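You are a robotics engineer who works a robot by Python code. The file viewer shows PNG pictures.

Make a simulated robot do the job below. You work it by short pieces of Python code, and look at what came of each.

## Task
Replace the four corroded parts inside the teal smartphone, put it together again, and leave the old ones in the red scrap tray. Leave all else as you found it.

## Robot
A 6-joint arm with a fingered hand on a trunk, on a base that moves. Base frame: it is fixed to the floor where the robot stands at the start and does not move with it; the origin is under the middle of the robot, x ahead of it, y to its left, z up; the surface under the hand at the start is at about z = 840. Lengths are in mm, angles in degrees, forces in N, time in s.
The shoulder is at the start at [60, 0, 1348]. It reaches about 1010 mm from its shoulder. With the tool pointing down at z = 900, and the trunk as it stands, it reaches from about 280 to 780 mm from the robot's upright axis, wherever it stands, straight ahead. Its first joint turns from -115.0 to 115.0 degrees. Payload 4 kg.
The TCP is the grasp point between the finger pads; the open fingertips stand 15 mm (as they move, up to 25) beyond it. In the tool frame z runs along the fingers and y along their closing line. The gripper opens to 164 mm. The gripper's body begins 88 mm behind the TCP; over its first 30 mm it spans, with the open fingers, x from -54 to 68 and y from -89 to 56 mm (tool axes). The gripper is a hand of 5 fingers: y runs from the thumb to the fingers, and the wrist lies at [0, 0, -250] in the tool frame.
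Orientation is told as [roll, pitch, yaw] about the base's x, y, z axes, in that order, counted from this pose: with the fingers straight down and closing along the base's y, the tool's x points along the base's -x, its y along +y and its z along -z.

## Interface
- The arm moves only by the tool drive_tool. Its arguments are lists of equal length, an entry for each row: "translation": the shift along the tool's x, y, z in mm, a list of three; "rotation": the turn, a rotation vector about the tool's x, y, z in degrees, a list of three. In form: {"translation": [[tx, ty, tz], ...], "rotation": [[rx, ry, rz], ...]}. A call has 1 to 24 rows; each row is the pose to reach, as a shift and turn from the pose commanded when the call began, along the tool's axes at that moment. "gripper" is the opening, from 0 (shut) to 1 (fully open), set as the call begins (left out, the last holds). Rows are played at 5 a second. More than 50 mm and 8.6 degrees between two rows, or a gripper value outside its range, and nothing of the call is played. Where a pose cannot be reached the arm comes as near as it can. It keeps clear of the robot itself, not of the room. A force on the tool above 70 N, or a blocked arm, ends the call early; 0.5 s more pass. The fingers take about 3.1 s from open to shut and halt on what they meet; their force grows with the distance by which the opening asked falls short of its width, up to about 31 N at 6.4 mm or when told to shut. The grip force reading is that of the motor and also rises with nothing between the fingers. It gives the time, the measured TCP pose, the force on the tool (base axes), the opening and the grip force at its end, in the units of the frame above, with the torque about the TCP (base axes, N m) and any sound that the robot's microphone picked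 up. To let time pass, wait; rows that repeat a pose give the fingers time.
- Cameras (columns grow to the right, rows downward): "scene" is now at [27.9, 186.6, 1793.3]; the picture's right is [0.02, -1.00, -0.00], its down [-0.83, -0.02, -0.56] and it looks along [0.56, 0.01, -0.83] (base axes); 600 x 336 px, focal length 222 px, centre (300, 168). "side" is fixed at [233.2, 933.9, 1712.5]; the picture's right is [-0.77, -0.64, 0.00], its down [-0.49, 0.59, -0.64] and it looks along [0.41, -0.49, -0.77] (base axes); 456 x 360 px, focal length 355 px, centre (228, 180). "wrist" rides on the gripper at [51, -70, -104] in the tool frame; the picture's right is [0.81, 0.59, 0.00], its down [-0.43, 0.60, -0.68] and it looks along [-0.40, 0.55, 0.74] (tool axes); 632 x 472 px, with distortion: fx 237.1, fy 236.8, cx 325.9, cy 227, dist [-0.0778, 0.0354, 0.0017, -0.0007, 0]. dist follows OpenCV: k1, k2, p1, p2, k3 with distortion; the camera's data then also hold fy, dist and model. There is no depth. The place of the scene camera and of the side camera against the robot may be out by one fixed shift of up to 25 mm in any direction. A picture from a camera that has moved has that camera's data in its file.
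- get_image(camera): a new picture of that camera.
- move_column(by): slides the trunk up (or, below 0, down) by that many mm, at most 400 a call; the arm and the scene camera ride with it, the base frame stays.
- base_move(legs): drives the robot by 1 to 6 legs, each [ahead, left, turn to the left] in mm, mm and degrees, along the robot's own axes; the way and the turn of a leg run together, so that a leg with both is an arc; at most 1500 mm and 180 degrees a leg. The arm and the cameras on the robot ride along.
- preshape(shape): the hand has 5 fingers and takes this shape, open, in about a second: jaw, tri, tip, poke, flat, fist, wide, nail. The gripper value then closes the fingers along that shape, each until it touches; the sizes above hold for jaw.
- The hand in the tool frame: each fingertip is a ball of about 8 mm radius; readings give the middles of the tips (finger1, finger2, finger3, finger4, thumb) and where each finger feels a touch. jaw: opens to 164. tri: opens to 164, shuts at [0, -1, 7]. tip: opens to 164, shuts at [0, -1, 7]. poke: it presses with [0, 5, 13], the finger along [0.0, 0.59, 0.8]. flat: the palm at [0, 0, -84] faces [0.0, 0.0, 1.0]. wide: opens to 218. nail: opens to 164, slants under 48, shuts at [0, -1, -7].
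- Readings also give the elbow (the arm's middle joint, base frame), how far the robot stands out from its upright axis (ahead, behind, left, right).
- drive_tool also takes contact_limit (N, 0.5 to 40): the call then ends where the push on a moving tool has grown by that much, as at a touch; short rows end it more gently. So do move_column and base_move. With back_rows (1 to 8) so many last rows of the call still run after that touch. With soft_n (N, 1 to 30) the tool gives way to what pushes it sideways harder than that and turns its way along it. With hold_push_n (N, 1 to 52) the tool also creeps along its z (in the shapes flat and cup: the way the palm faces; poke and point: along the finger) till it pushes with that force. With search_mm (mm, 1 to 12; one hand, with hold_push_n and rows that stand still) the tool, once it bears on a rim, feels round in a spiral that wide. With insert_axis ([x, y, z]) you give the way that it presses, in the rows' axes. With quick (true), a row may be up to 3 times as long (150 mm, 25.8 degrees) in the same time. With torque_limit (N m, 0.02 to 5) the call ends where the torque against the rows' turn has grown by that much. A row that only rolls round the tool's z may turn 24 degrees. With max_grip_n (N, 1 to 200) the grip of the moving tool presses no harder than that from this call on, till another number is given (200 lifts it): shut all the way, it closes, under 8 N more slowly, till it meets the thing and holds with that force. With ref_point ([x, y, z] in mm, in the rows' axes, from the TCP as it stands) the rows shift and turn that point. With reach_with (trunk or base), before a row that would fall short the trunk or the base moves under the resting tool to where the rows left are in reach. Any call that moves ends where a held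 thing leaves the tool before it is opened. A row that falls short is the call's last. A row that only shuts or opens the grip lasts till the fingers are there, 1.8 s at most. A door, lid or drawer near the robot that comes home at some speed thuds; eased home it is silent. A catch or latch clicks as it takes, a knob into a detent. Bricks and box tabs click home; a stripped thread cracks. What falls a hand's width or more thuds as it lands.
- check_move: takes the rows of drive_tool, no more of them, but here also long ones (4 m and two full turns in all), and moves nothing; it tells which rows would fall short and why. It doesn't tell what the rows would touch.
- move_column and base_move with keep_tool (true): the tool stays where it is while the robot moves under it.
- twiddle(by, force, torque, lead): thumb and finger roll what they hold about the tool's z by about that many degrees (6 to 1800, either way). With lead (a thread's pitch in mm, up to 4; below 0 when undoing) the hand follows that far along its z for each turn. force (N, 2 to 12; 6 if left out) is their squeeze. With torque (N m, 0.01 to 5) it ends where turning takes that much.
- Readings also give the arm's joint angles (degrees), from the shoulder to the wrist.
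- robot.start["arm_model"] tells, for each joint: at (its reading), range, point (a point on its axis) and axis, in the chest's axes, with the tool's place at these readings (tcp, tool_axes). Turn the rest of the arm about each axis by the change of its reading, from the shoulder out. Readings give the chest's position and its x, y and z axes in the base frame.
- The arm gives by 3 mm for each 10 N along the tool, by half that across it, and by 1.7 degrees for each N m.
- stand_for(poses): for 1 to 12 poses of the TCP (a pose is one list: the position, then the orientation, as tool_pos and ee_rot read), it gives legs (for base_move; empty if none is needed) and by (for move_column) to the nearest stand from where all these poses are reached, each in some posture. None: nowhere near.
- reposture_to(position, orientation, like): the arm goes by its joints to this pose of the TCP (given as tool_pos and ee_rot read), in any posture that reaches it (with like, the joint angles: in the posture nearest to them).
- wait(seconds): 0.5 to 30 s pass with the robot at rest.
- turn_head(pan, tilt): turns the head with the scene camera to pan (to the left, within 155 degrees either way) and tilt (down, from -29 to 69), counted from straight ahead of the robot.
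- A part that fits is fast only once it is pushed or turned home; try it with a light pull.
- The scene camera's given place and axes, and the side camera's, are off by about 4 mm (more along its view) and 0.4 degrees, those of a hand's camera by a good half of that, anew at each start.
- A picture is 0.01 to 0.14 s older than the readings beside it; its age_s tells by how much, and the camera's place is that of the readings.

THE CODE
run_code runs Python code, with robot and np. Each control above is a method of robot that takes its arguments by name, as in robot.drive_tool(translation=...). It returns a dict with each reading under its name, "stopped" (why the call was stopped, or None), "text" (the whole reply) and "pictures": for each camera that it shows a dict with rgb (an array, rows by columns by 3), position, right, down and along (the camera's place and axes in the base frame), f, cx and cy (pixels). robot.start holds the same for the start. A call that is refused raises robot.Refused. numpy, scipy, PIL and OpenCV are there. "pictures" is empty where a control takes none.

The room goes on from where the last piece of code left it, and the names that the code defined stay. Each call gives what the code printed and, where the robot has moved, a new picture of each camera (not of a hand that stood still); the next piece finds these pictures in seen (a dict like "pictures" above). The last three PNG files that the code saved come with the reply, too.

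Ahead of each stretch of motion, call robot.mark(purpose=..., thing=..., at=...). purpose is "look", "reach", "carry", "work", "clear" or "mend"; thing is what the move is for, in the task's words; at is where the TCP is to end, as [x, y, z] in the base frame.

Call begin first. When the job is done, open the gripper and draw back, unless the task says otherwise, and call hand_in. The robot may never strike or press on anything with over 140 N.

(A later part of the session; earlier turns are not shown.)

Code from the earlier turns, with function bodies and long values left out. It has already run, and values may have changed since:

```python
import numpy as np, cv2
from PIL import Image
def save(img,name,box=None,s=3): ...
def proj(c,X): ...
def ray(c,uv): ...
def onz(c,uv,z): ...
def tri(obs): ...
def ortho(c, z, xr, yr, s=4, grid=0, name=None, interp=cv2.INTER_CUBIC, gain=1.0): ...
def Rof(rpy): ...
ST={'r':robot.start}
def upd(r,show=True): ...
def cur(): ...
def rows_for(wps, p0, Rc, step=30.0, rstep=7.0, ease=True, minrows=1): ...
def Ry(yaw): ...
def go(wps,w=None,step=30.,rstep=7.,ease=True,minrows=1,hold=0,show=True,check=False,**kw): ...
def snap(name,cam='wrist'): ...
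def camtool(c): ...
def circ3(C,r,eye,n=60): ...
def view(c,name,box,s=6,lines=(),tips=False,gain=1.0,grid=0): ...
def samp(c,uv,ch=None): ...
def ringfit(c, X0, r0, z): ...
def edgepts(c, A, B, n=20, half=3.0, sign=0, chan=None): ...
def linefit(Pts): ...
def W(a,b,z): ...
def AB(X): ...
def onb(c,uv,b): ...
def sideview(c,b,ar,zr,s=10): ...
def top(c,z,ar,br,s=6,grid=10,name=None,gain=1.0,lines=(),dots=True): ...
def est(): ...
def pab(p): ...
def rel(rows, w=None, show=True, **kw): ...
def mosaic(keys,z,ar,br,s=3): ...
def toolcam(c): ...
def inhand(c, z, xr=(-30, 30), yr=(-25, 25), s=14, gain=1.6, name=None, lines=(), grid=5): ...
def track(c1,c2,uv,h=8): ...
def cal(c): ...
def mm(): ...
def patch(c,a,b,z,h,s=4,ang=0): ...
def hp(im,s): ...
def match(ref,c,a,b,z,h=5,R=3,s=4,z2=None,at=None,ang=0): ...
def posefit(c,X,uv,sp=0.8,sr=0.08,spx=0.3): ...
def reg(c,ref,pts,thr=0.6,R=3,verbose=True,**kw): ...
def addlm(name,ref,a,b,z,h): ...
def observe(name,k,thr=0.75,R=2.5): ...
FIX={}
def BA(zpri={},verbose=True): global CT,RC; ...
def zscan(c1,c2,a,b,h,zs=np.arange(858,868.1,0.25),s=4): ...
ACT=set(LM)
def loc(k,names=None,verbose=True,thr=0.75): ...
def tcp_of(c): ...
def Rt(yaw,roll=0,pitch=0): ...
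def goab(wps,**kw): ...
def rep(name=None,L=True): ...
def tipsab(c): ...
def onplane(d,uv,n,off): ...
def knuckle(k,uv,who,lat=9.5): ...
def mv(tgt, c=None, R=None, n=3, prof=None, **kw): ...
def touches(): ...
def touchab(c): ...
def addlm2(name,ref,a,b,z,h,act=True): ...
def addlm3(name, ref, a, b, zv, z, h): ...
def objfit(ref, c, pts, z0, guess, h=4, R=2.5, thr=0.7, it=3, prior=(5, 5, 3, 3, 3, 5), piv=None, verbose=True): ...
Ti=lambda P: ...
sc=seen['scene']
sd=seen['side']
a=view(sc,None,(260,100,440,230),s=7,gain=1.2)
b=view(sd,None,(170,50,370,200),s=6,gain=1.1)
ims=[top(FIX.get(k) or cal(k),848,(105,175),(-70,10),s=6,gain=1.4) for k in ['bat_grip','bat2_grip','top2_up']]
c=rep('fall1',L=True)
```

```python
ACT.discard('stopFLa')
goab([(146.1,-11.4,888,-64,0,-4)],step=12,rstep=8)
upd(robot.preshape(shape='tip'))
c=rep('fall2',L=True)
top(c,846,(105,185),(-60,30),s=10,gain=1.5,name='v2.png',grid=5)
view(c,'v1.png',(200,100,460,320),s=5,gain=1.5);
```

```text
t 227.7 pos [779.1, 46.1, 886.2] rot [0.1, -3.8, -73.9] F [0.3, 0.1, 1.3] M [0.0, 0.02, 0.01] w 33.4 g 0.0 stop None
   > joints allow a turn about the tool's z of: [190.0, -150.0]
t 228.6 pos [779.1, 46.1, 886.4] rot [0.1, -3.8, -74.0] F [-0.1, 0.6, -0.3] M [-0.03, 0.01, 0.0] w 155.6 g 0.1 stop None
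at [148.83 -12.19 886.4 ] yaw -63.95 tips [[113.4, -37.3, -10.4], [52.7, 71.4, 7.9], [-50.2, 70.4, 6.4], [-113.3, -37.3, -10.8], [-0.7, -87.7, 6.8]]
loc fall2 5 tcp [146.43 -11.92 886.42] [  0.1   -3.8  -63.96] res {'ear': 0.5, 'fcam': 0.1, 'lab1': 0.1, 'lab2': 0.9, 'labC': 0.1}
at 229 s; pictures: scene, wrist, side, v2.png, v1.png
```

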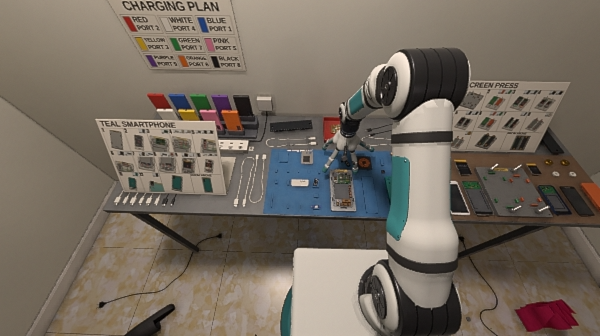

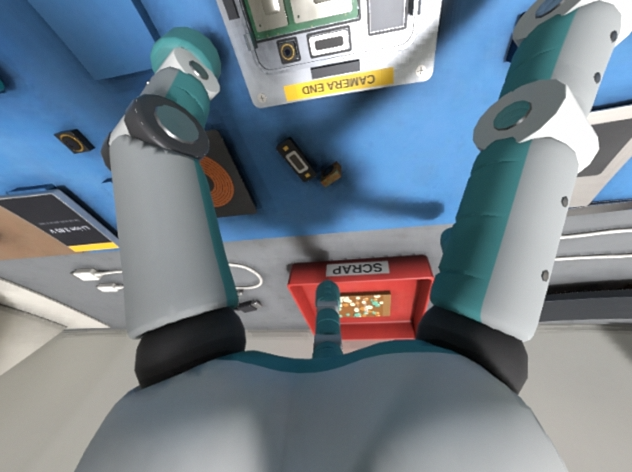

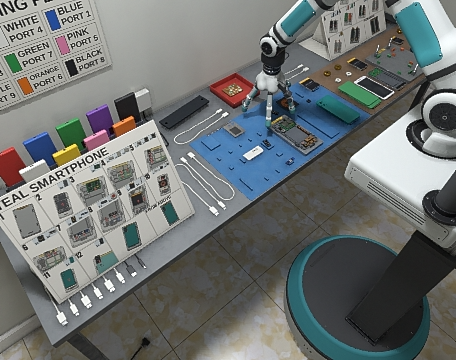

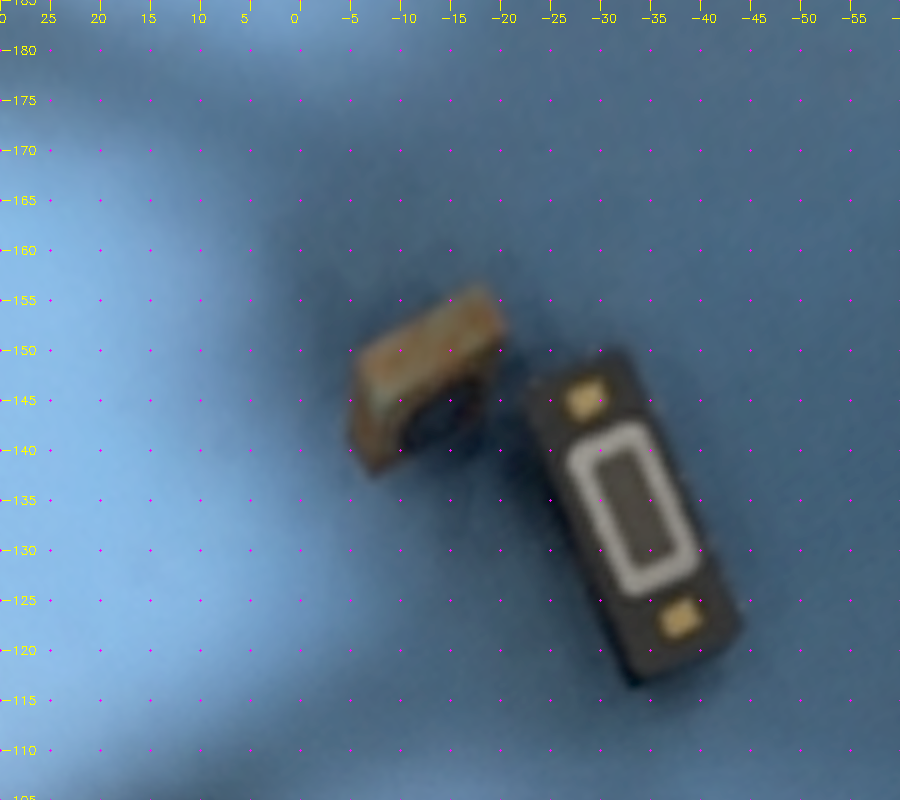

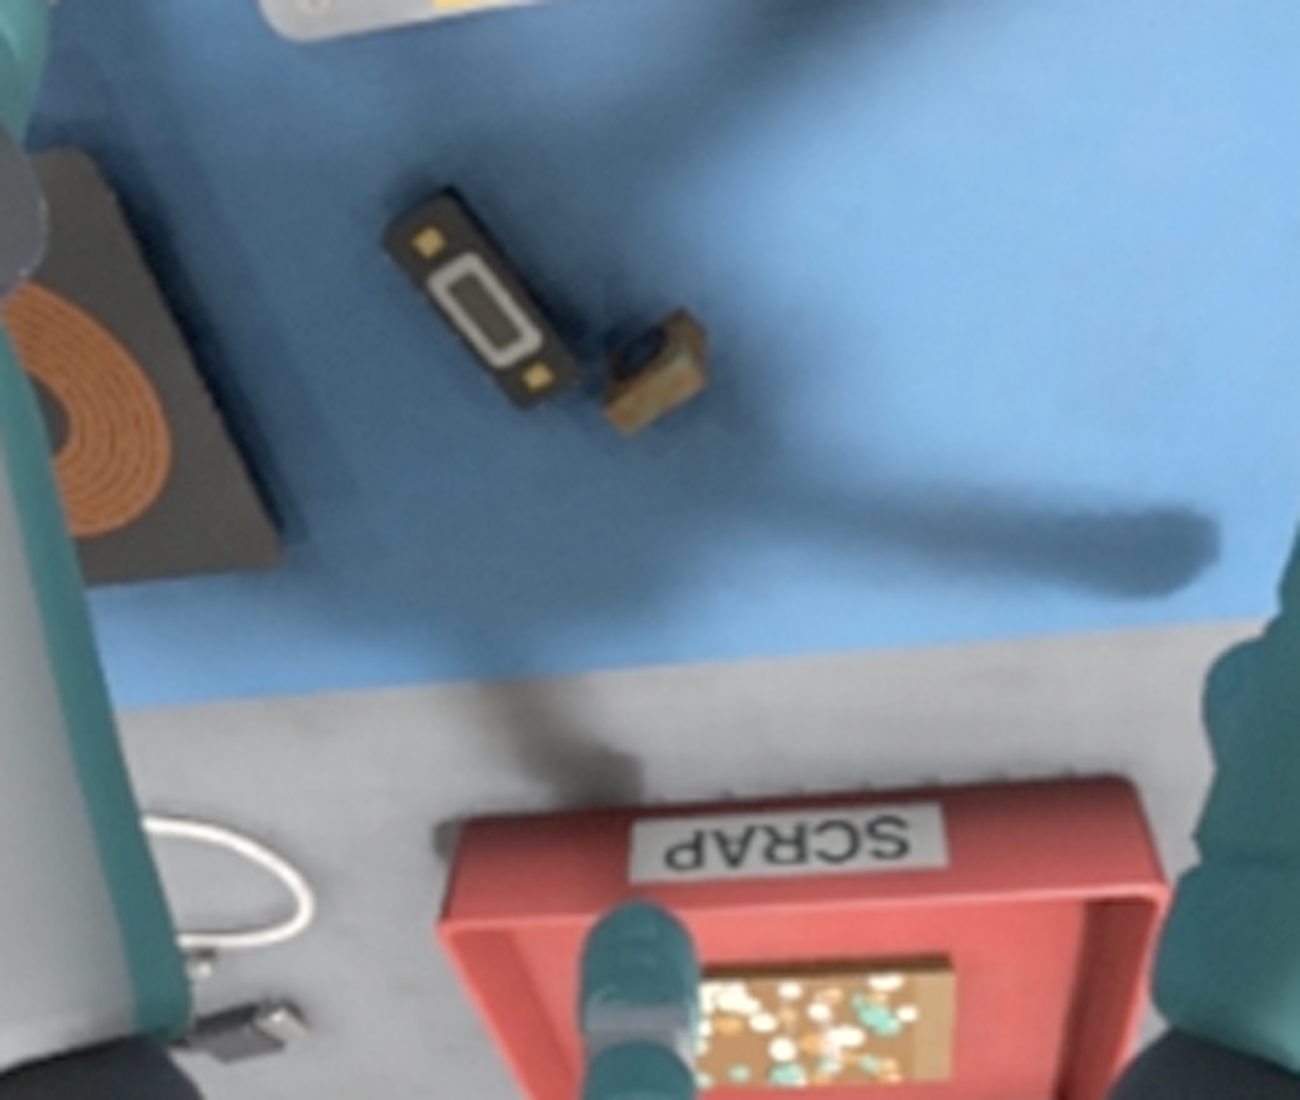

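```python
robot.mark(purpose='mend',thing='pick the fallen corroded camera up',at=W(145.7,-11.2,859).tolist())
addlm3('spkN1','fall2',123,-38,846,846.7,4); addlm3('spkN2','fall2',145,-28.5,846,846.7,4)
n=14
mv((145.7,-11.2,872),c,R=Rt(-63,0,-4),prof=[(min(1,(i+1)/8),((i+1)/n)**1.8) for i in range(n)],w=20)
c=rep('fall3'); print(tipsab(c))
top(c,855.5,(120,175),(-40,15),s=14,gain=1.5,name='v2.png',grid=5)
view(c,'v1.png',(240,130,420,280),s=7,gain=1.5);
```

```text
cmd d [ -0.73   0.72 -14.42]
t 232.0 pos [776.6, 46.8, 875.2] rot [0.0, -3.9, -73.5] F [-0.1, -0.4, 0.6] M [-0.03, 0.04, -0.02] w 21.6 g 0.0 stop None
   > joints allow a turn about the tool's z of: [190.0, -150.0]
at [146.25 -11.93 875.2 ] yaw -63.45 tips [[107.9, -34.9, -7.0], [5.9, 4.0, 1.5], [-5.9, 3.9, 0.4], [-106.9, -34.8, -5.7], [0.1, -5.9, -2.3]]
loc fall3 6 tcp [144.48 -11.31 874.38] [  0.    -3.9  -63.46] res {'ear': 0.2, 'fcam': 0.1, 'lab1': 0.2, 'lab2': 0.7, 'labC': 0.1, 'spkN1': 0.3}
[[  64.95   69.83  874.02]
 [ 145.48   -4.35  872.48]
 [ 150.62  -14.86  874.38]
 [ 160.83 -121.93  887.33]
 [ 139.09  -13.72  876.66]]
at 232 s; pictures: scene, wrist, side, v2.png, v1.png
```

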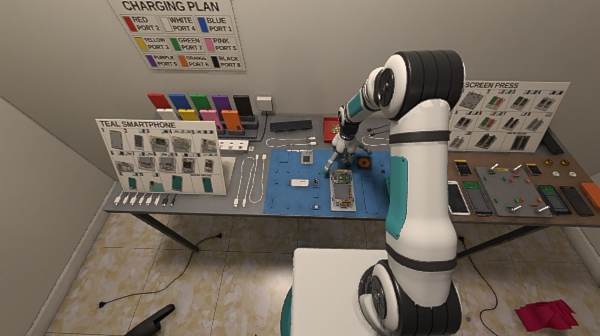

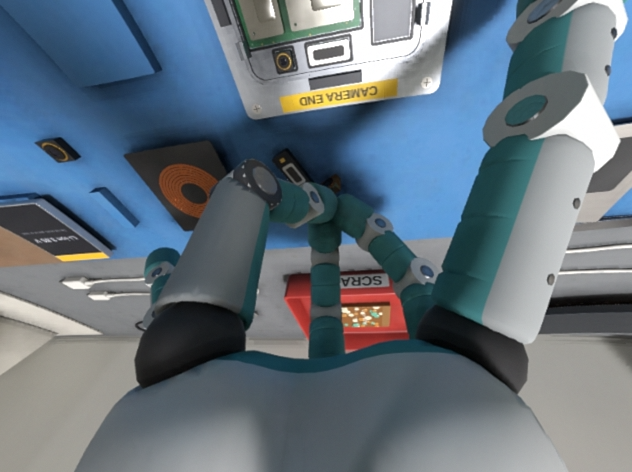

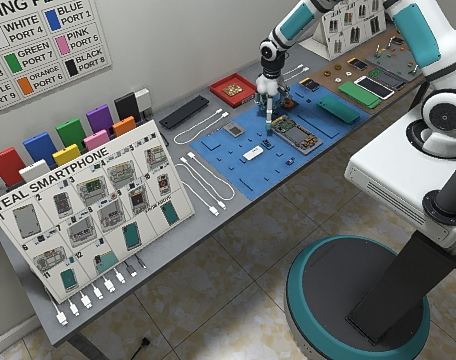

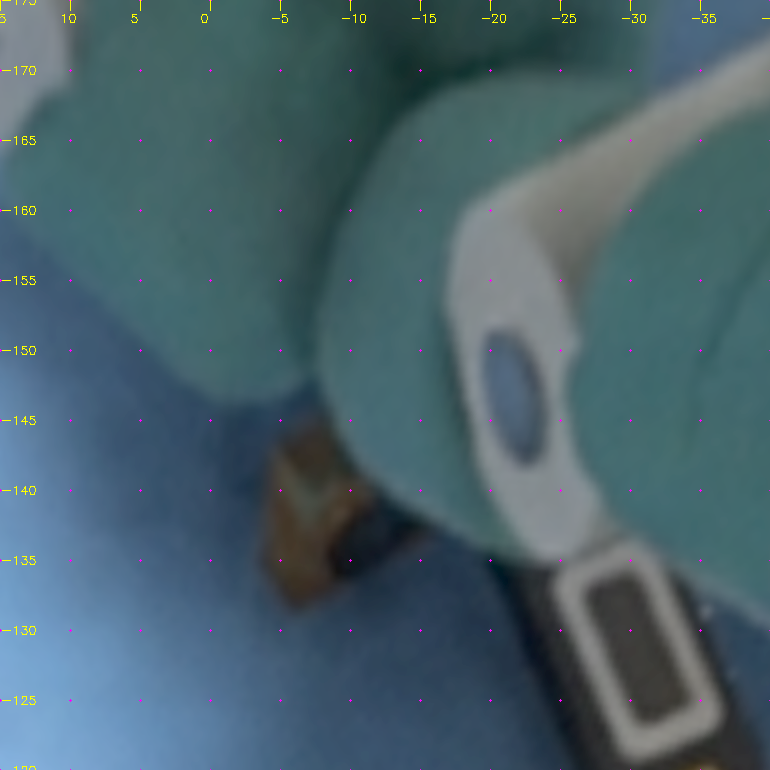

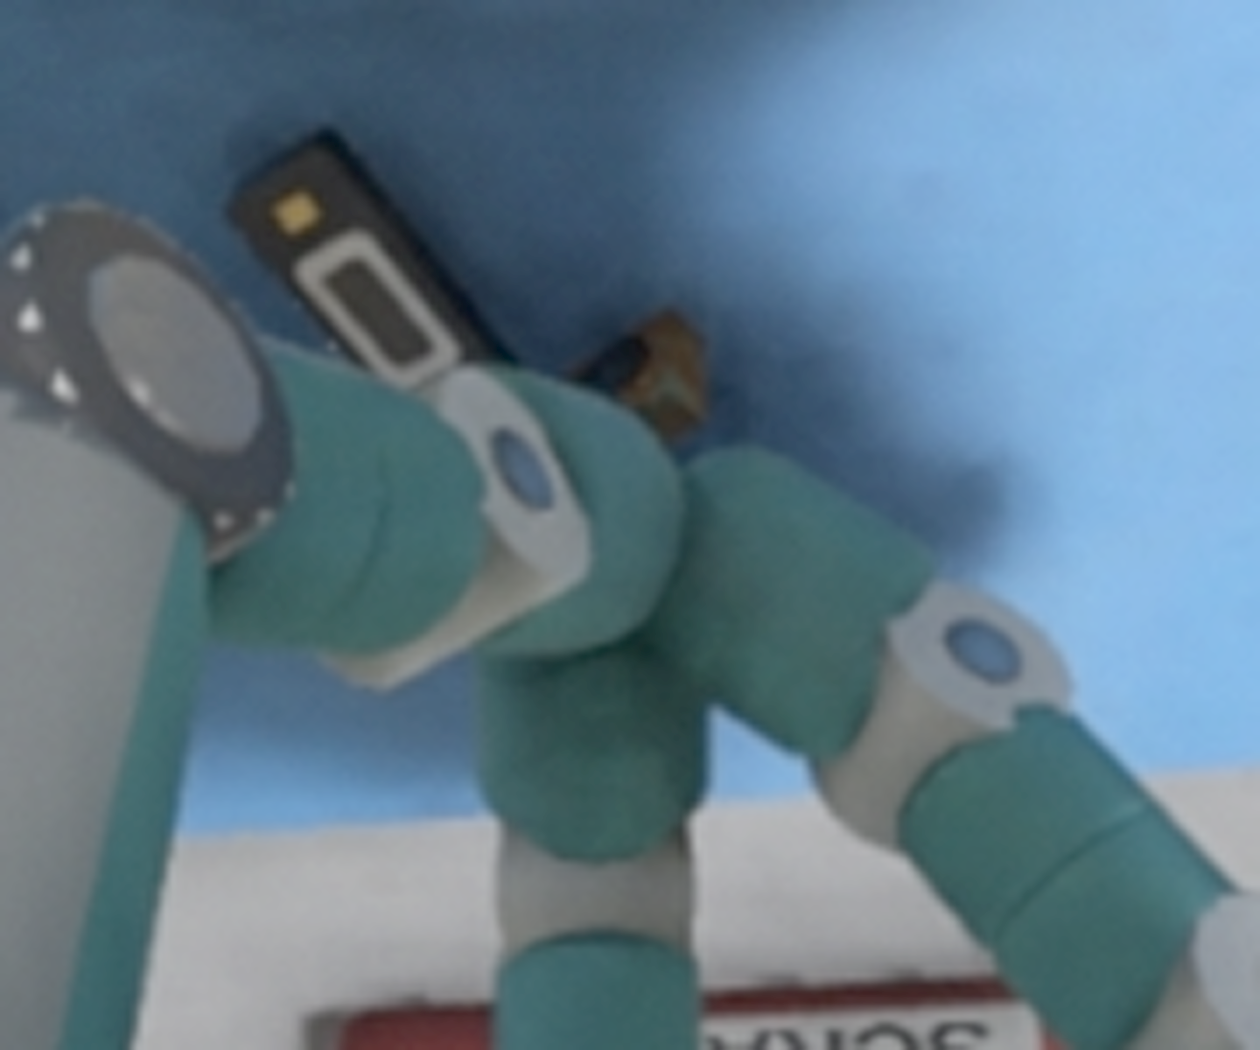

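```python
mv((145.7,-11.2,872),c,prof=[(0.4,0.1),(0.8,0.4),(1,0.8),(1,1)],w=30,max_grip_n=200)
c=rep('fall4'); print(tipsab(c))
top(c,855.5,(120,175),(-40,15),s=14,gain=1.5,name='v2.png',grid=5);
```

```text
cmd d [ 1.22  0.11 -2.38]
t 233.1 pos [778.4, 45.2, 872.6] rot [0.0, -3.9, -73.5] F [1.2, 0.2, -0.1] M [-0.02, -0.01, -0.01] w 31.1 g 0.1 stop None
   > joints allow a turn about the tool's z of: [190.0, -150.0]
at [148.3 -13.2 872.6] yaw -63.45 tips [[113.4, -36.5, -11.4], [13.8, 18.9, 6.1], [-13.4, 20.0, 6.5], [-112.1, -36.4, -11.1], [-0.1, -22.4, 6.3]]
loc fall4 5 tcp [146.54 -11.73 872.18] [  0.    -3.9  -63.46] res {'ear': 0.3, 'fcam': 0.2, 'lab1': 0.2, 'lab2': 0.7, 'labC': 0.1}
[[  62.98   73.87  875.83]
 [ 157.48    8.66  865.15]
 [ 170.6   -15.14  866.6 ]
 [ 163.61 -127.37  890.88]
 [ 126.73  -22.21  865.9 ]]
at 233 s; pictures: scene, wrist, side, v2.png
```

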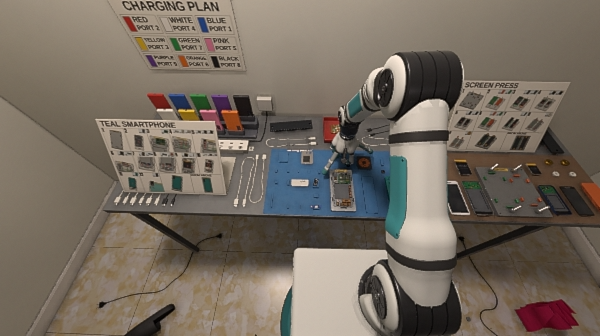

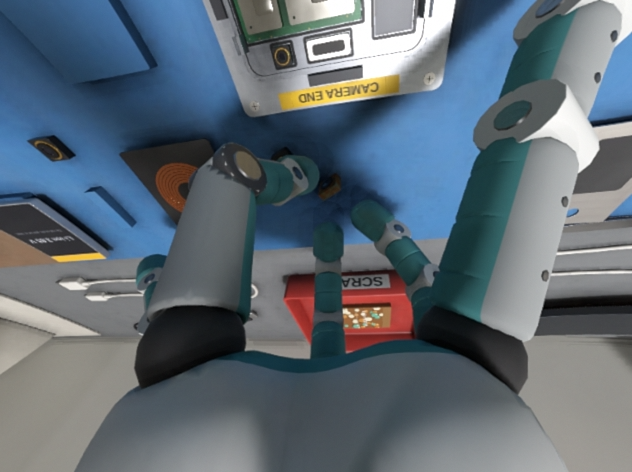

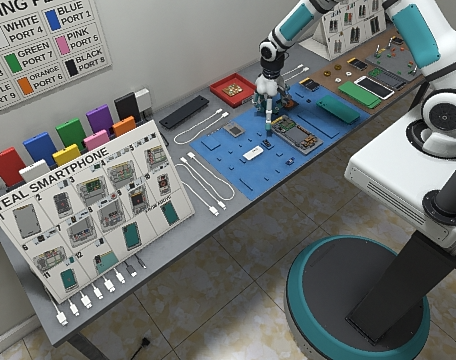

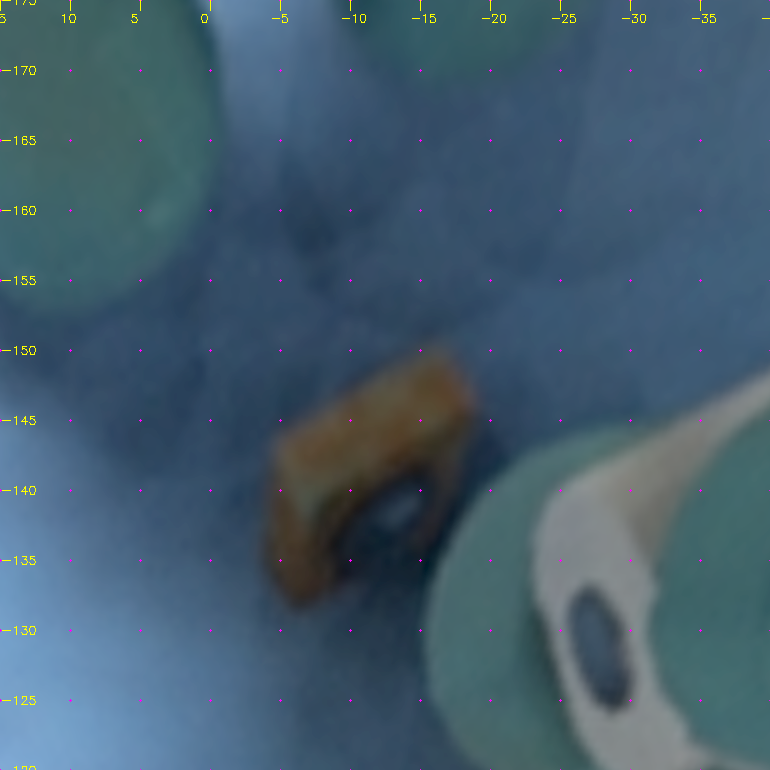

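```python
rel([(-0.4,0,-3),(-0.7,0,-7),(-0.7,0,-10.5),(-0.7,0,-12.5),(-0.7,0,-13.5),(-0.7,0,-14.2)],contact_limit=1.5)
c=rep('fall5'); touchab(c); print(tipsab(c))
rel([(0,0,0)]*8,w=0,max_grip_n=6)
c=rep('fall6'); touchab(c); print(tipsab(c))
view(c,'v1.png',(240,130,420,280),s=7,gain=1.6);
```

```text
t 235.0 pos [777.2, 47.4, 859.4] rot [0.0, -3.9, -73.5] F [0.3, -0.1, 0.0] M [0.01, 0.02, -0.01] w 31.5 g 0.0 stop stopped in row 6: the force on the tool changed by as much as was asked; the commanded pose now lies on the row's line, as far along as the tool got
   > touch: [-, [16.3, 14.0, 15.0], -, -, -]
   > joints allow a turn about the tool's z of: [190.0, -150.0]
   > stopped in row 6: the force on the tool changed by as much as was asked; the commanded pose now lies on the row's line, as far along as the tool got
at [146.73 -11.24 859.4 ] yaw -63.45 tips [[113.4, -36.5, -11.4], [12.5, 18.1, 6.3], [-13.4, 20.0, 6.5], [-112.1, -36.4, -11.1], [-0.1, -22.4, 6.3]]
loc fall5 6 tcp [145.39 -10.85 858.17] [  0.    -3.9  -63.44] res {'ear': 0.3, 'fcam': 0.1, 'lab1': 0.1, 'lab2': 0.6, 'labC': 0.1, 'spkN2': 0.3}
  touch f2 [151.1    9.04 842.1 ] off [ 3.8 -4.1  8.7]
[[  61.81   74.72  861.83]
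 [ 156.19    8.01  851.04]
 [ 169.45  -14.26  852.6 ]
 [ 162.5  -126.49  876.87]
 [ 125.59  -21.34  851.89]]
t 238.0 pos [776.7, 47.4, 859.9] rot [-0.1, -4.0, -73.3] F [0.9, -0.1, 0.3] M [0.0, 0.01, -0.02] w 2.6 g 5.8 stop None
   > mean force: [0.09, 0.42, 1.46]
   > touch: [[96.1, -31.6, 10.4], [4.9, 5.0, 8.4], [-2.6, 4.7, 7.6], -, [0.1, -5.1, 7.4]]
   > joints allow a turn about the tool's z of: [190.0, -150.0]
at [146.24 -11.33 859.9 ] yaw -63.25 tips [[94.8, -31.0, 3.2], [6.9, 8.5, 6.7], [-6.0, 6.8, 7.2], [-89.2, -28.5, 5.3], [0.1, -9.6, 7.1]]
loc fall6 6 tcp [144.88 -11.   858.7 ] [ -0.1   -4.01 -63.24] res {'ear': 0.2, 'fcam': 0.2, 'lab1': 0.2, 'lab2': 0.6, 'labC': 0.2, 'spkN1': 0.1}
  touch f1 [ 73.81  59.72 841.66] off [ 1.3 -0.6  7.2]
  touch f2 [147.4   -4.91 849.97] off [-2.  -3.5  1.7]
  touch f3 [150.47 -11.68 851.29] off [ 3.4 -2.1  0.4]
  touch th [140.5  -13.67 851.32] off [0.  4.5 0.3]
[[  74.72   59.28  848.93]
 [ 149.57   -1.45  851.52]
 [ 153.86  -13.74  851.92]
 [ 159.66 -103.61  859.69]
 [ 136.48  -15.68  851.62]]
at 238 s; pictures: scene, wrist, side, v1.png
```

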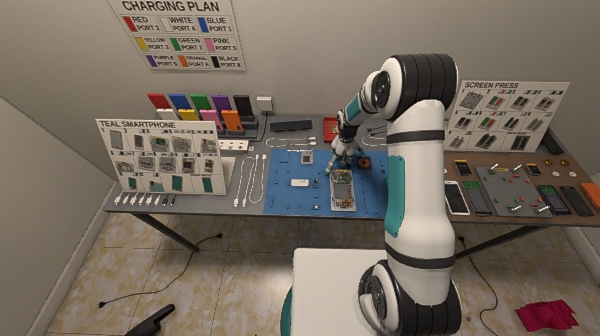

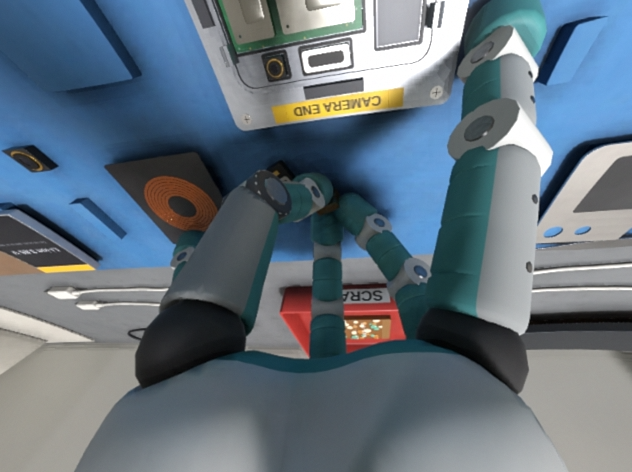

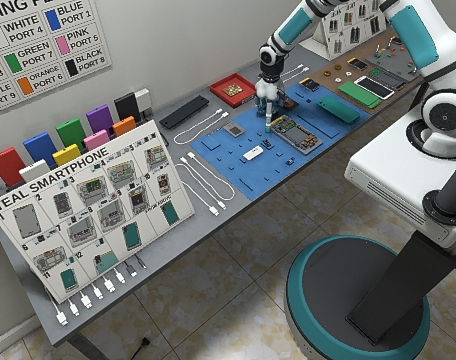

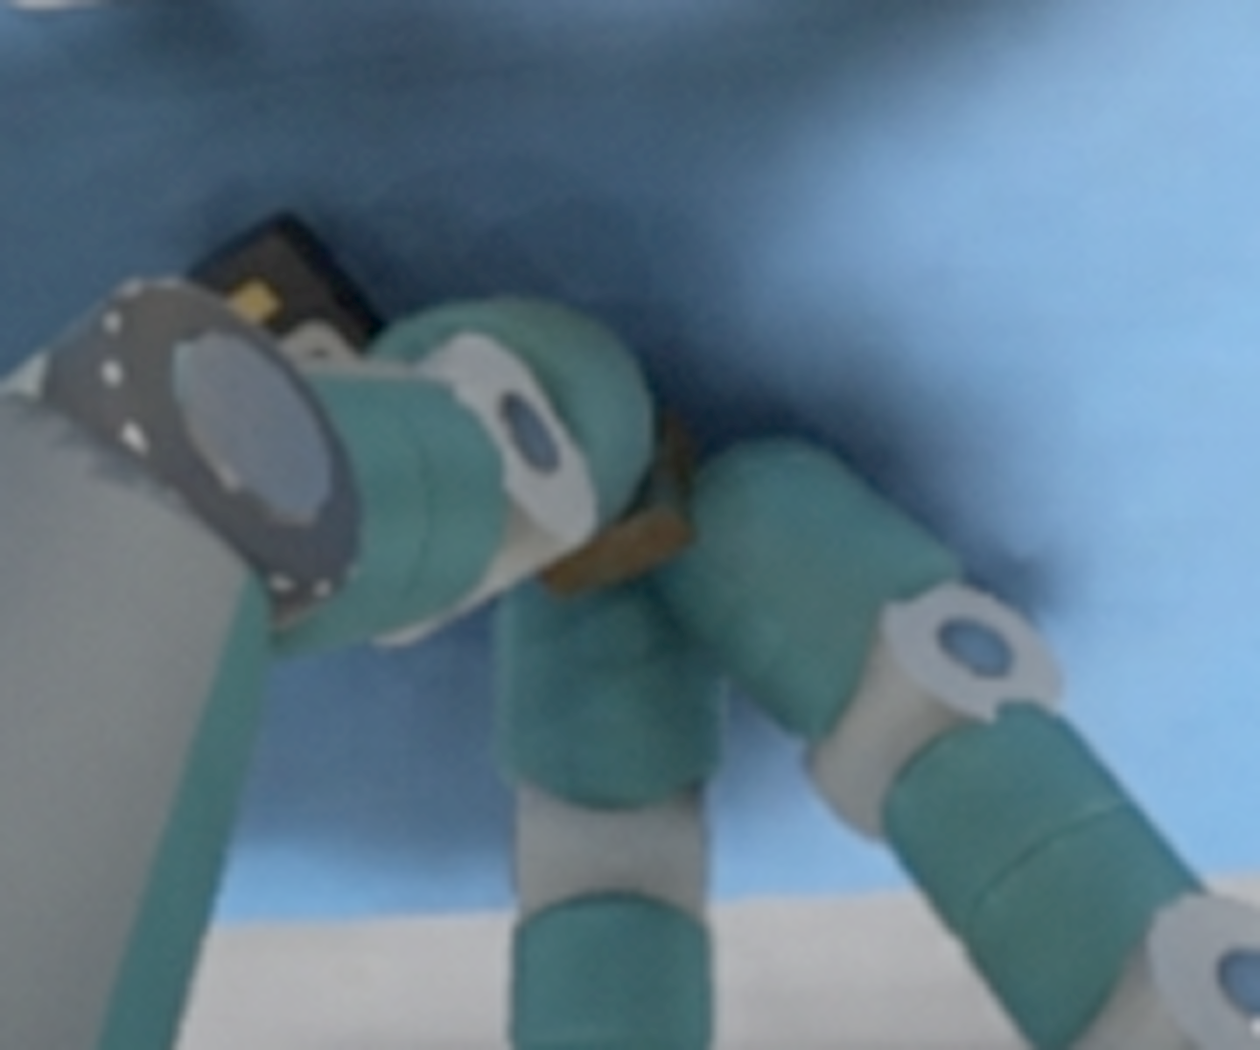

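```python
robot.mark(purpose='carry',thing='corroded camera to the red scrap tray',at=W(294,-32,860).tolist())
goab([(145,-11,875,-63.3,0,-4),(165,-14,900,-63,0,-3),(275,-30,904,-60),(294,-32,893,-60),(294,-32,872,-60)],step=24,rstep=7)
c=rep('cam_overtray2',L=False); touchab(c)
if ST['r']['stopped'] is None:
    rel([(0,0,-4),(0,0,-7),(0,0,-9),(0,0,-10.5),(0,0,-12),(0,0,-13)],contact_limit=1.5)
    c=rep('cam_intray',L=False); touchab(c)
view(c,'v1.png',(0,0,632,472),s=2,gain=1.2);
```

```text
t 240.6 pos [919.6, 0.1, 872.0] rot [0.0, -0.2, -70.1] F [0.1, -0.2, -0.1] M [0.03, 0.0, -0.02] w 2.7 g 5.8 stop None
   > touch: [-, [3.7, 4.1, 6.8], [-3.3, 3.4, 6.9], -, [-0.2, -4.9, 7.6]]
   > joints allow a turn about the tool's z of: [200.0, -140.0]
at [295.2  -32.96 872.  ] yaw -60.05 tips [[90.4, -29.3, 5.5], [6.9, 8.5, 6.7], [-6.0, 6.8, 7.2], [-90.2, -29.1, 5.7], [0.1, -9.6, 7.1]]
  touch f2 [296.92 -27.73 865.19] off [-3.2 -4.4  0.1]
  touch f3 [299.81 -34.15 865.11] off [ 2.7 -3.4 -0.3]
  touch th [291.07 -35.61 864.4 ] off [-0.3  4.7  0.5]
t 242.4 pos [919.0, -0.3, 860.3] rot [0.1, -0.2, -70.1] F [-0.9, 0.0, 0.5] M [0.0, -0.04, 0.01] w 2.3 g 6.0 stop stopped in row 6: the force on the tool changed by as much as was asked; the commanded pose now lies on the row's line, as far along as the tool got
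   > touch: [-, [3.8, 4.4, 9.1], [-2.8, 3.0, 7.4], -, [0.5, -4.9, 7.8]]
   > joints allow a turn about the tool's z of: [200.0, -140.0]
   > stopped in row 6: the force on the tool changed by as much as was asked; the commanded pose now lies on the row's line, as far along as the tool got
at [294.68 -33.46 860.3 ] yaw -60.05 tips [[89.0, -28.7, 5.6], [6.9, 8.5, 6.7], [-6.0, 6.8, 7.2], [-90.2, -29.1, 5.7], [0.1, -9.6, 7.1]]
  touch f2 [296.62 -27.99 851.19] off [-3.1 -4.1  2.4]
  touch f3 [298.7  -34.41 852.92] off [ 3.2 -3.8  0.2]
  touch th [290.21 -35.49 852.49] off [0.4 4.7 0.7]
at 242 s; pictures: scene, wrist, side, v1.png
```

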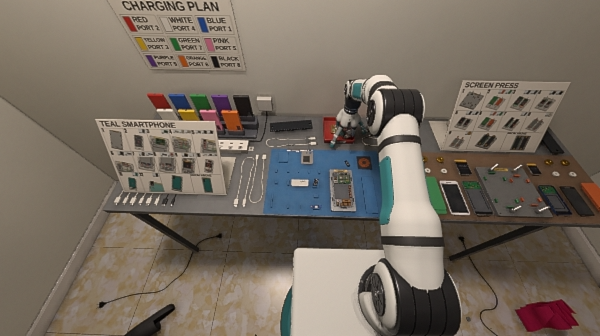

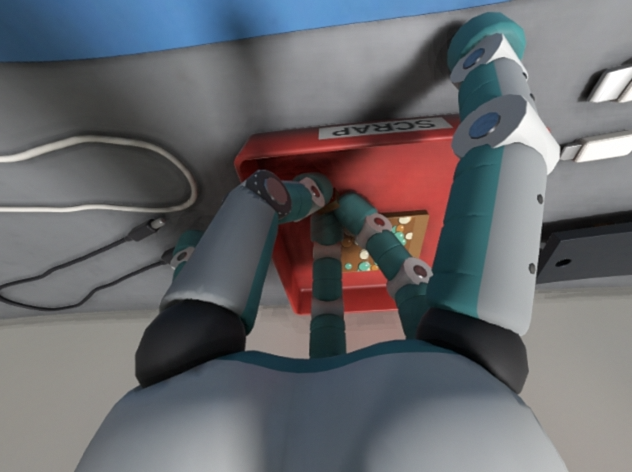

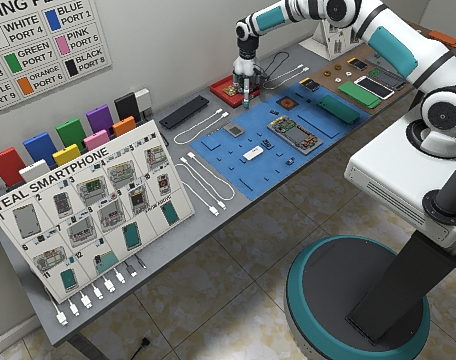

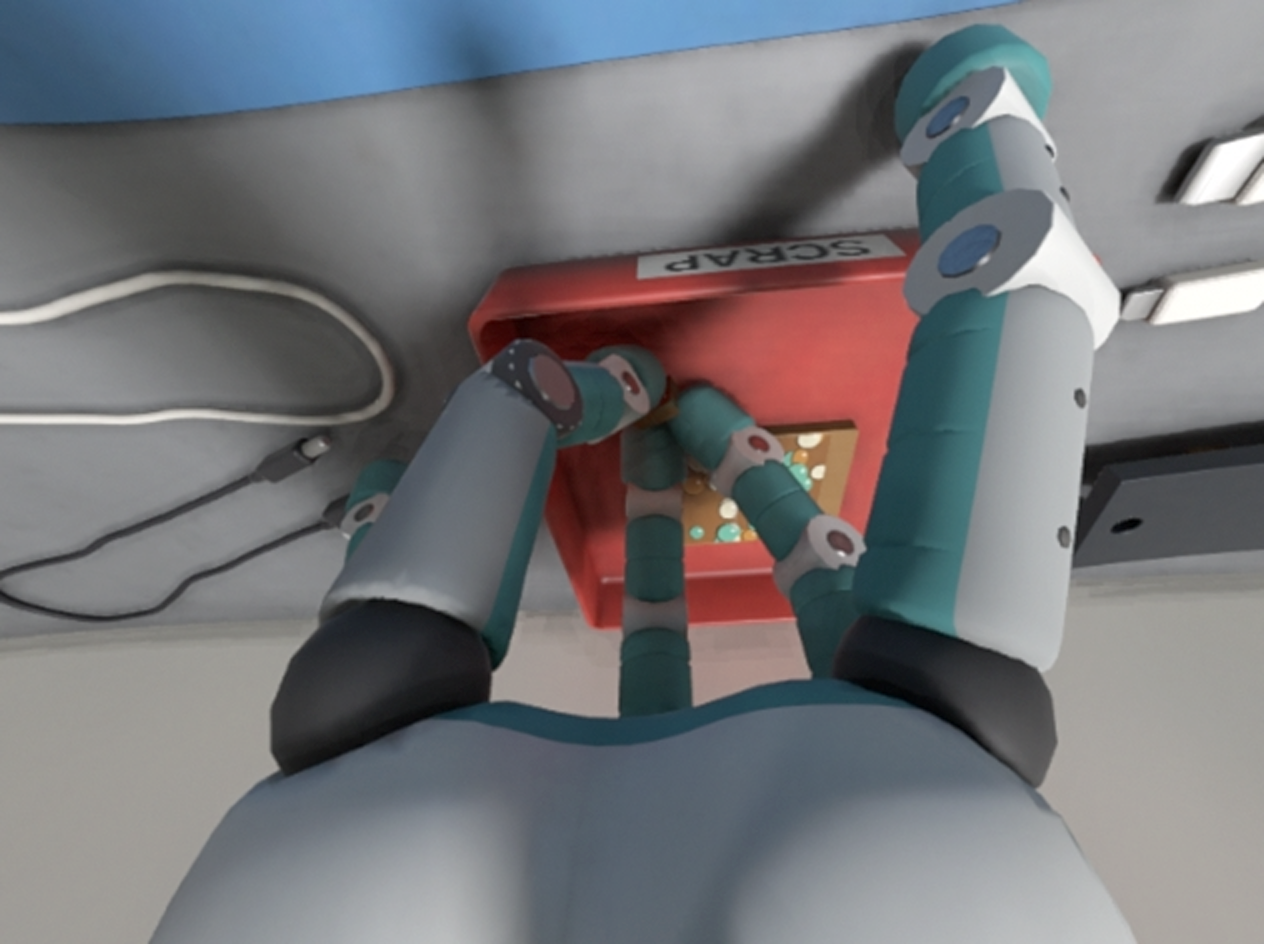

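```python
robot.mark(purpose='clear',thing='corroded camera in the tray',at=W(280,-30,910).tolist())
rel([(0,0,0.3),(0,0,1),(0,0,4),(0,0,14),(-1,0,28),(-6,0,41),(-16,1,50)],w=15,max_grip_n=200)
c=rep('cam_left',L=False)
top(c,846,(245,405),(-80,75),s=5,gain=1.3,name='v1.png',grid=20)
ims=[]
for k in ['bot_above','bot_pull','bot_parked','bot_overpad','bat_above','bat_touch','bat2_grip','in2']:
    cc=FIX.get(k) or cal(k)
    im=top(cc,850,(-92,-60),(78,130),s=9,grid=5,gain=1.2,dots=False); cv2.putText(im,k+str(pab(cc['position']).round()),(40,280),0,0.5,(255,0,0),1); ims.append(im)
Image.fromarray(np.vstack([np.hstack(ims[i:i+2]) for i in range(0,8,2)])).save('v2.png')
ims=[]
for k in ['in2','bat_pull','bot_parked','cam_above','cam2_pull','bat2_up']:
    cc=FIX.get(k) or cal(k)
    im=top(cc,858.3,(-80,-38),(-38,22),s=10,grid=5,gain=1.3,dots=False); cv2.putText(im,k+str(pab(cc['position']).round()),(40,410),0,0.5,(255,0,0),1); ims.append(im)
Image.fromarray(np.vstack([np.hstack(ims[i:i+2]) for i in range(0,6,2)])).save('v3.png')
```

```text
t 245.1 pos [904.0, 4.1, 909.9] rot [0.1, -0.2, -70.1] F [0.2, 0.9, -0.2] M [-0.04, -0.01, -0.02] w 14.5 g 0.1 stop None
   > joints allow a turn about the tool's z of: [200.0, -140.0]
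at [279.14 -31.75 909.9 ] yaw -60.05 tips [[110.7, -36.2, -9.5], [8.7, 13.4, 7.0], [-9.3, 12.8, 6.9], [-113.7, -36.7, -11.4], [0.0, -16.2, 6.4]]
at 245 s; pictures: scene, wrist, side, v1.png, v2.png, v3.png
```

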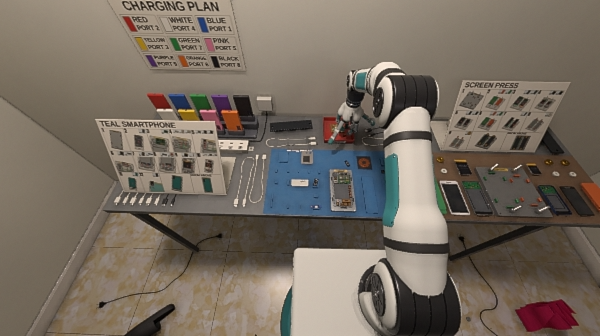

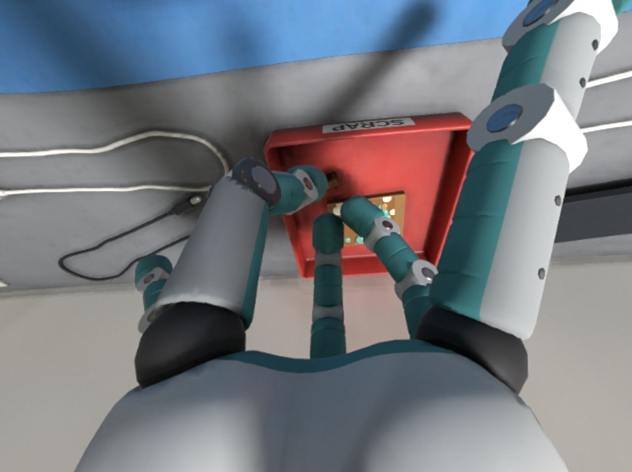

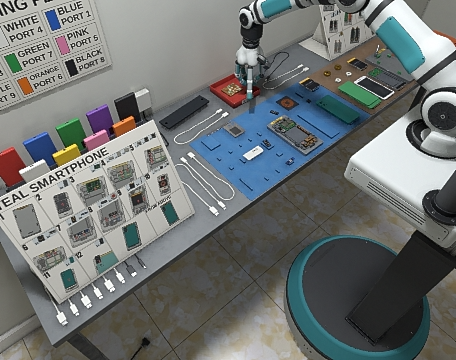

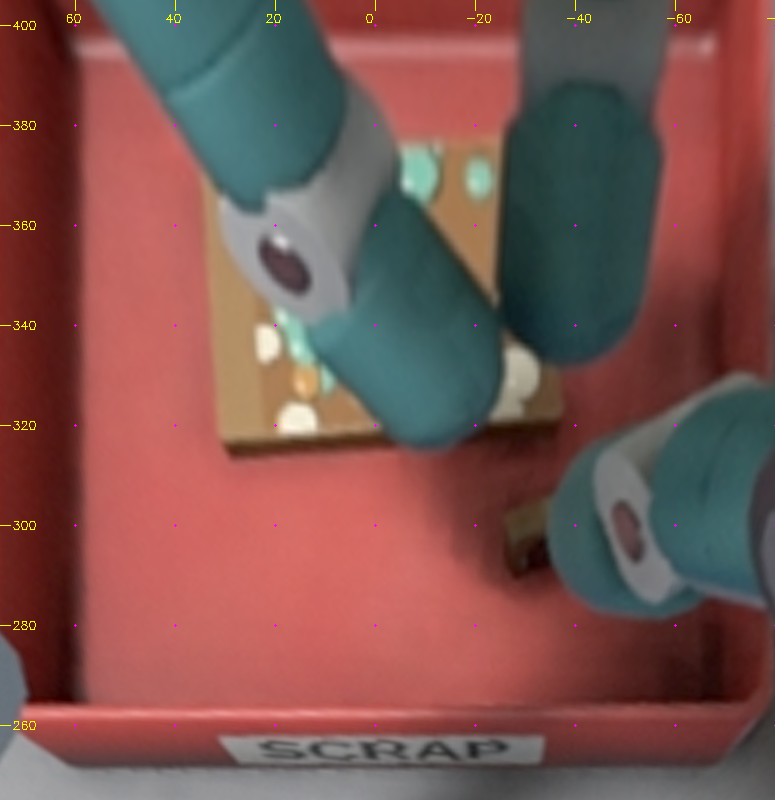

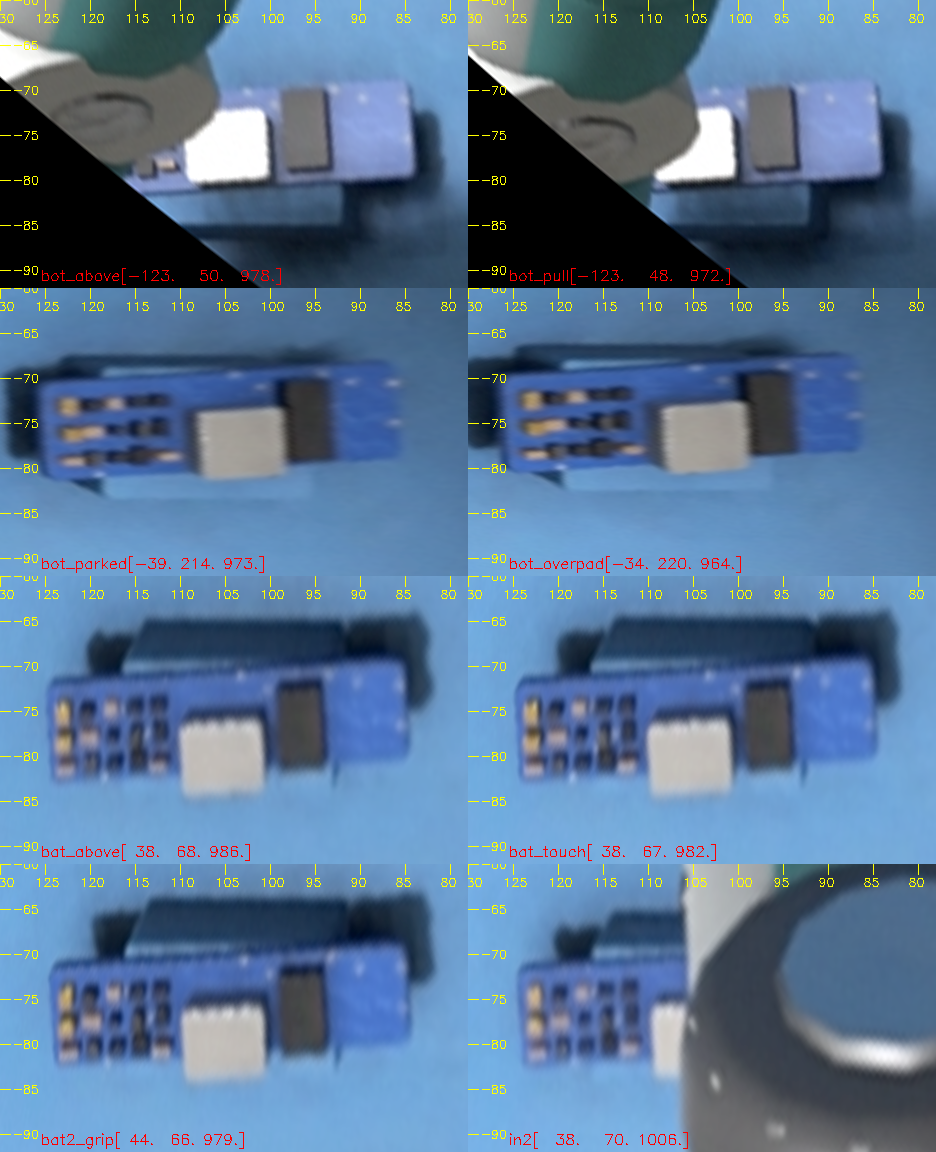

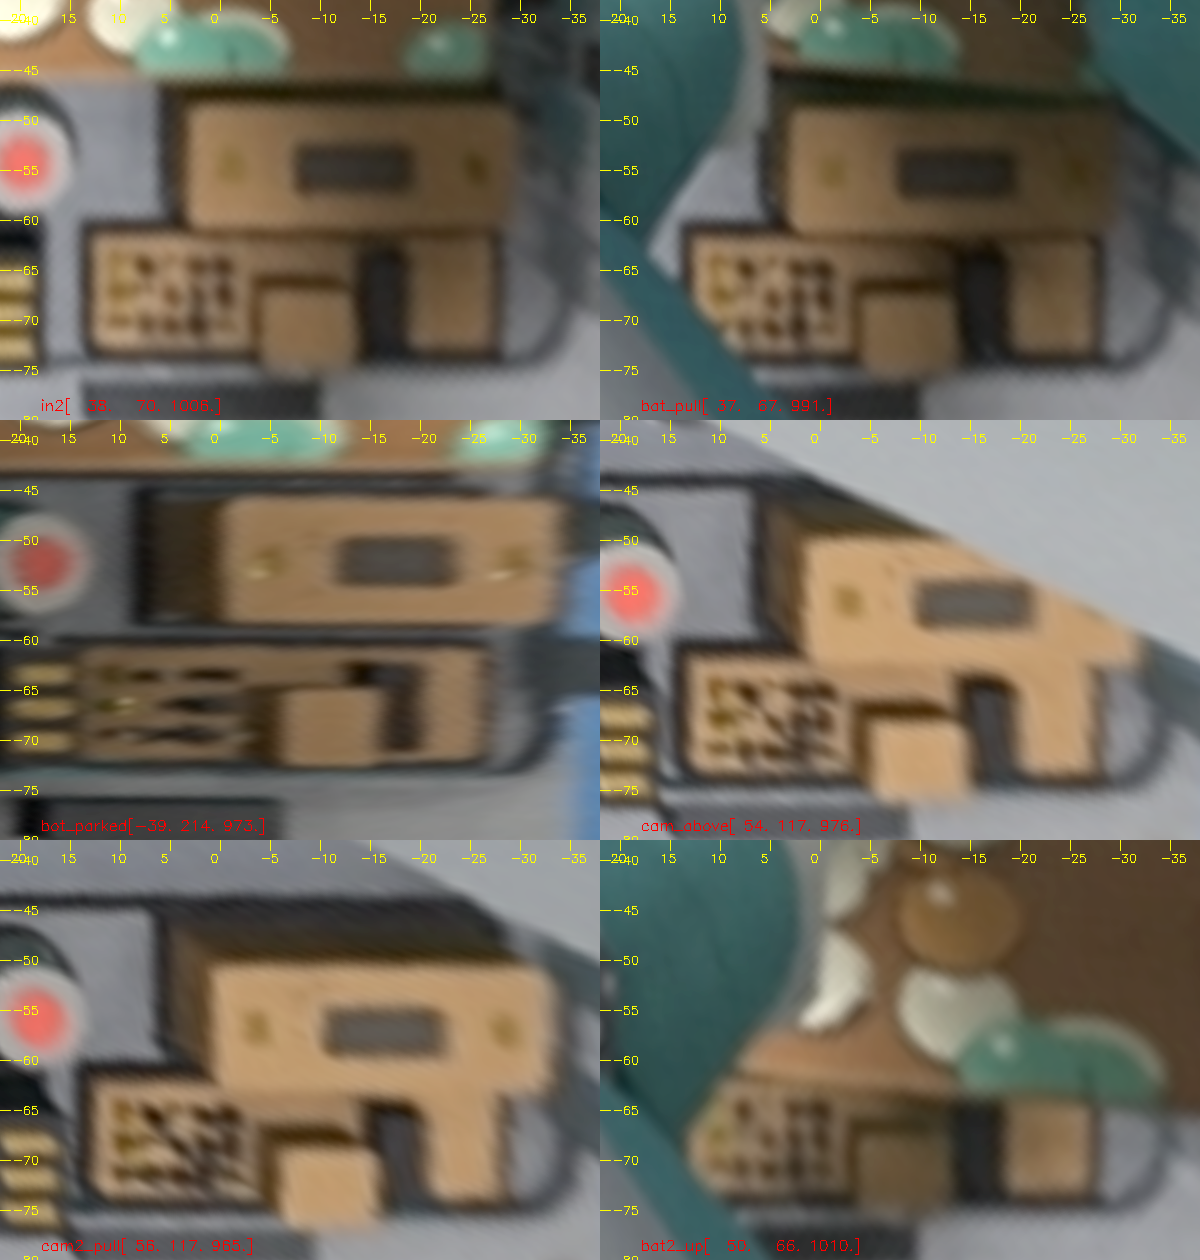

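```python
robot.mark(purpose='reach',thing='corroded loudspeaker',at=W(-51,-16.3,860).tolist())
upd(robot.preshape(shape='nail'))
goab([(100,-22,905,-75),(-40,-16.5,890,-89),(-51,-16.3,874,-90)],w=17,step=26,rstep=7)
c=rep('spk_above'); print(tipsab(c))
view(c,'v1.png',(200,80,460,300),s=5,gain=1.4)
top(c,862.9,(-85,-20),(-45,30),s=13,name='v2.png',gain=1.5,grid=5);
```

```text
t 246.0 pos [904.1, 4.3, 909.9] rot [0.1, -0.2, -70.1] F [0.2, 0.6, -0.3] M [-0.01, -0.01, 0.03] w 163.1 g 0.0 stop None
t 249.9 pos [581.6, 76.0, 873.7] rot [0.1, 0.1, -99.9] F [-0.7, -0.1, 0.7] M [0.01, 0.0, 0.01] w 16.8 g 0.1 stop None
   > joints allow a turn about the tool's z of: [170.0, -170.0]
at [-50.86 -17.21 873.7 ] yaw -89.85 tips [[111.4, -37.1, -10.3], [8.8, 13.8, -7.4], [-10.1, 11.8, -7.8], [-111.7, -35.4, -9.2], [-0.2, -16.0, -7.5]]
loc spk_above 5 tcp [-49.07 -17.56 873.2 ] [  0.1    0.1  -89.85] res {'frNL': 0.3, 'jigNL2': 0.3, 'scrNL2': 0.6, 'stopLb': 0.1, 'stopNL': 0.4}
[[ -86.47   93.73  883.63]
 [ -35.3    -8.73  880.64]
 [ -37.25  -27.64  881.01]
 [ -84.2  -129.36  882.15]
 [ -65.08  -17.81  880.68]]
at 250 s; pictures: scene, wrist, side, v1.png, v2.png
```

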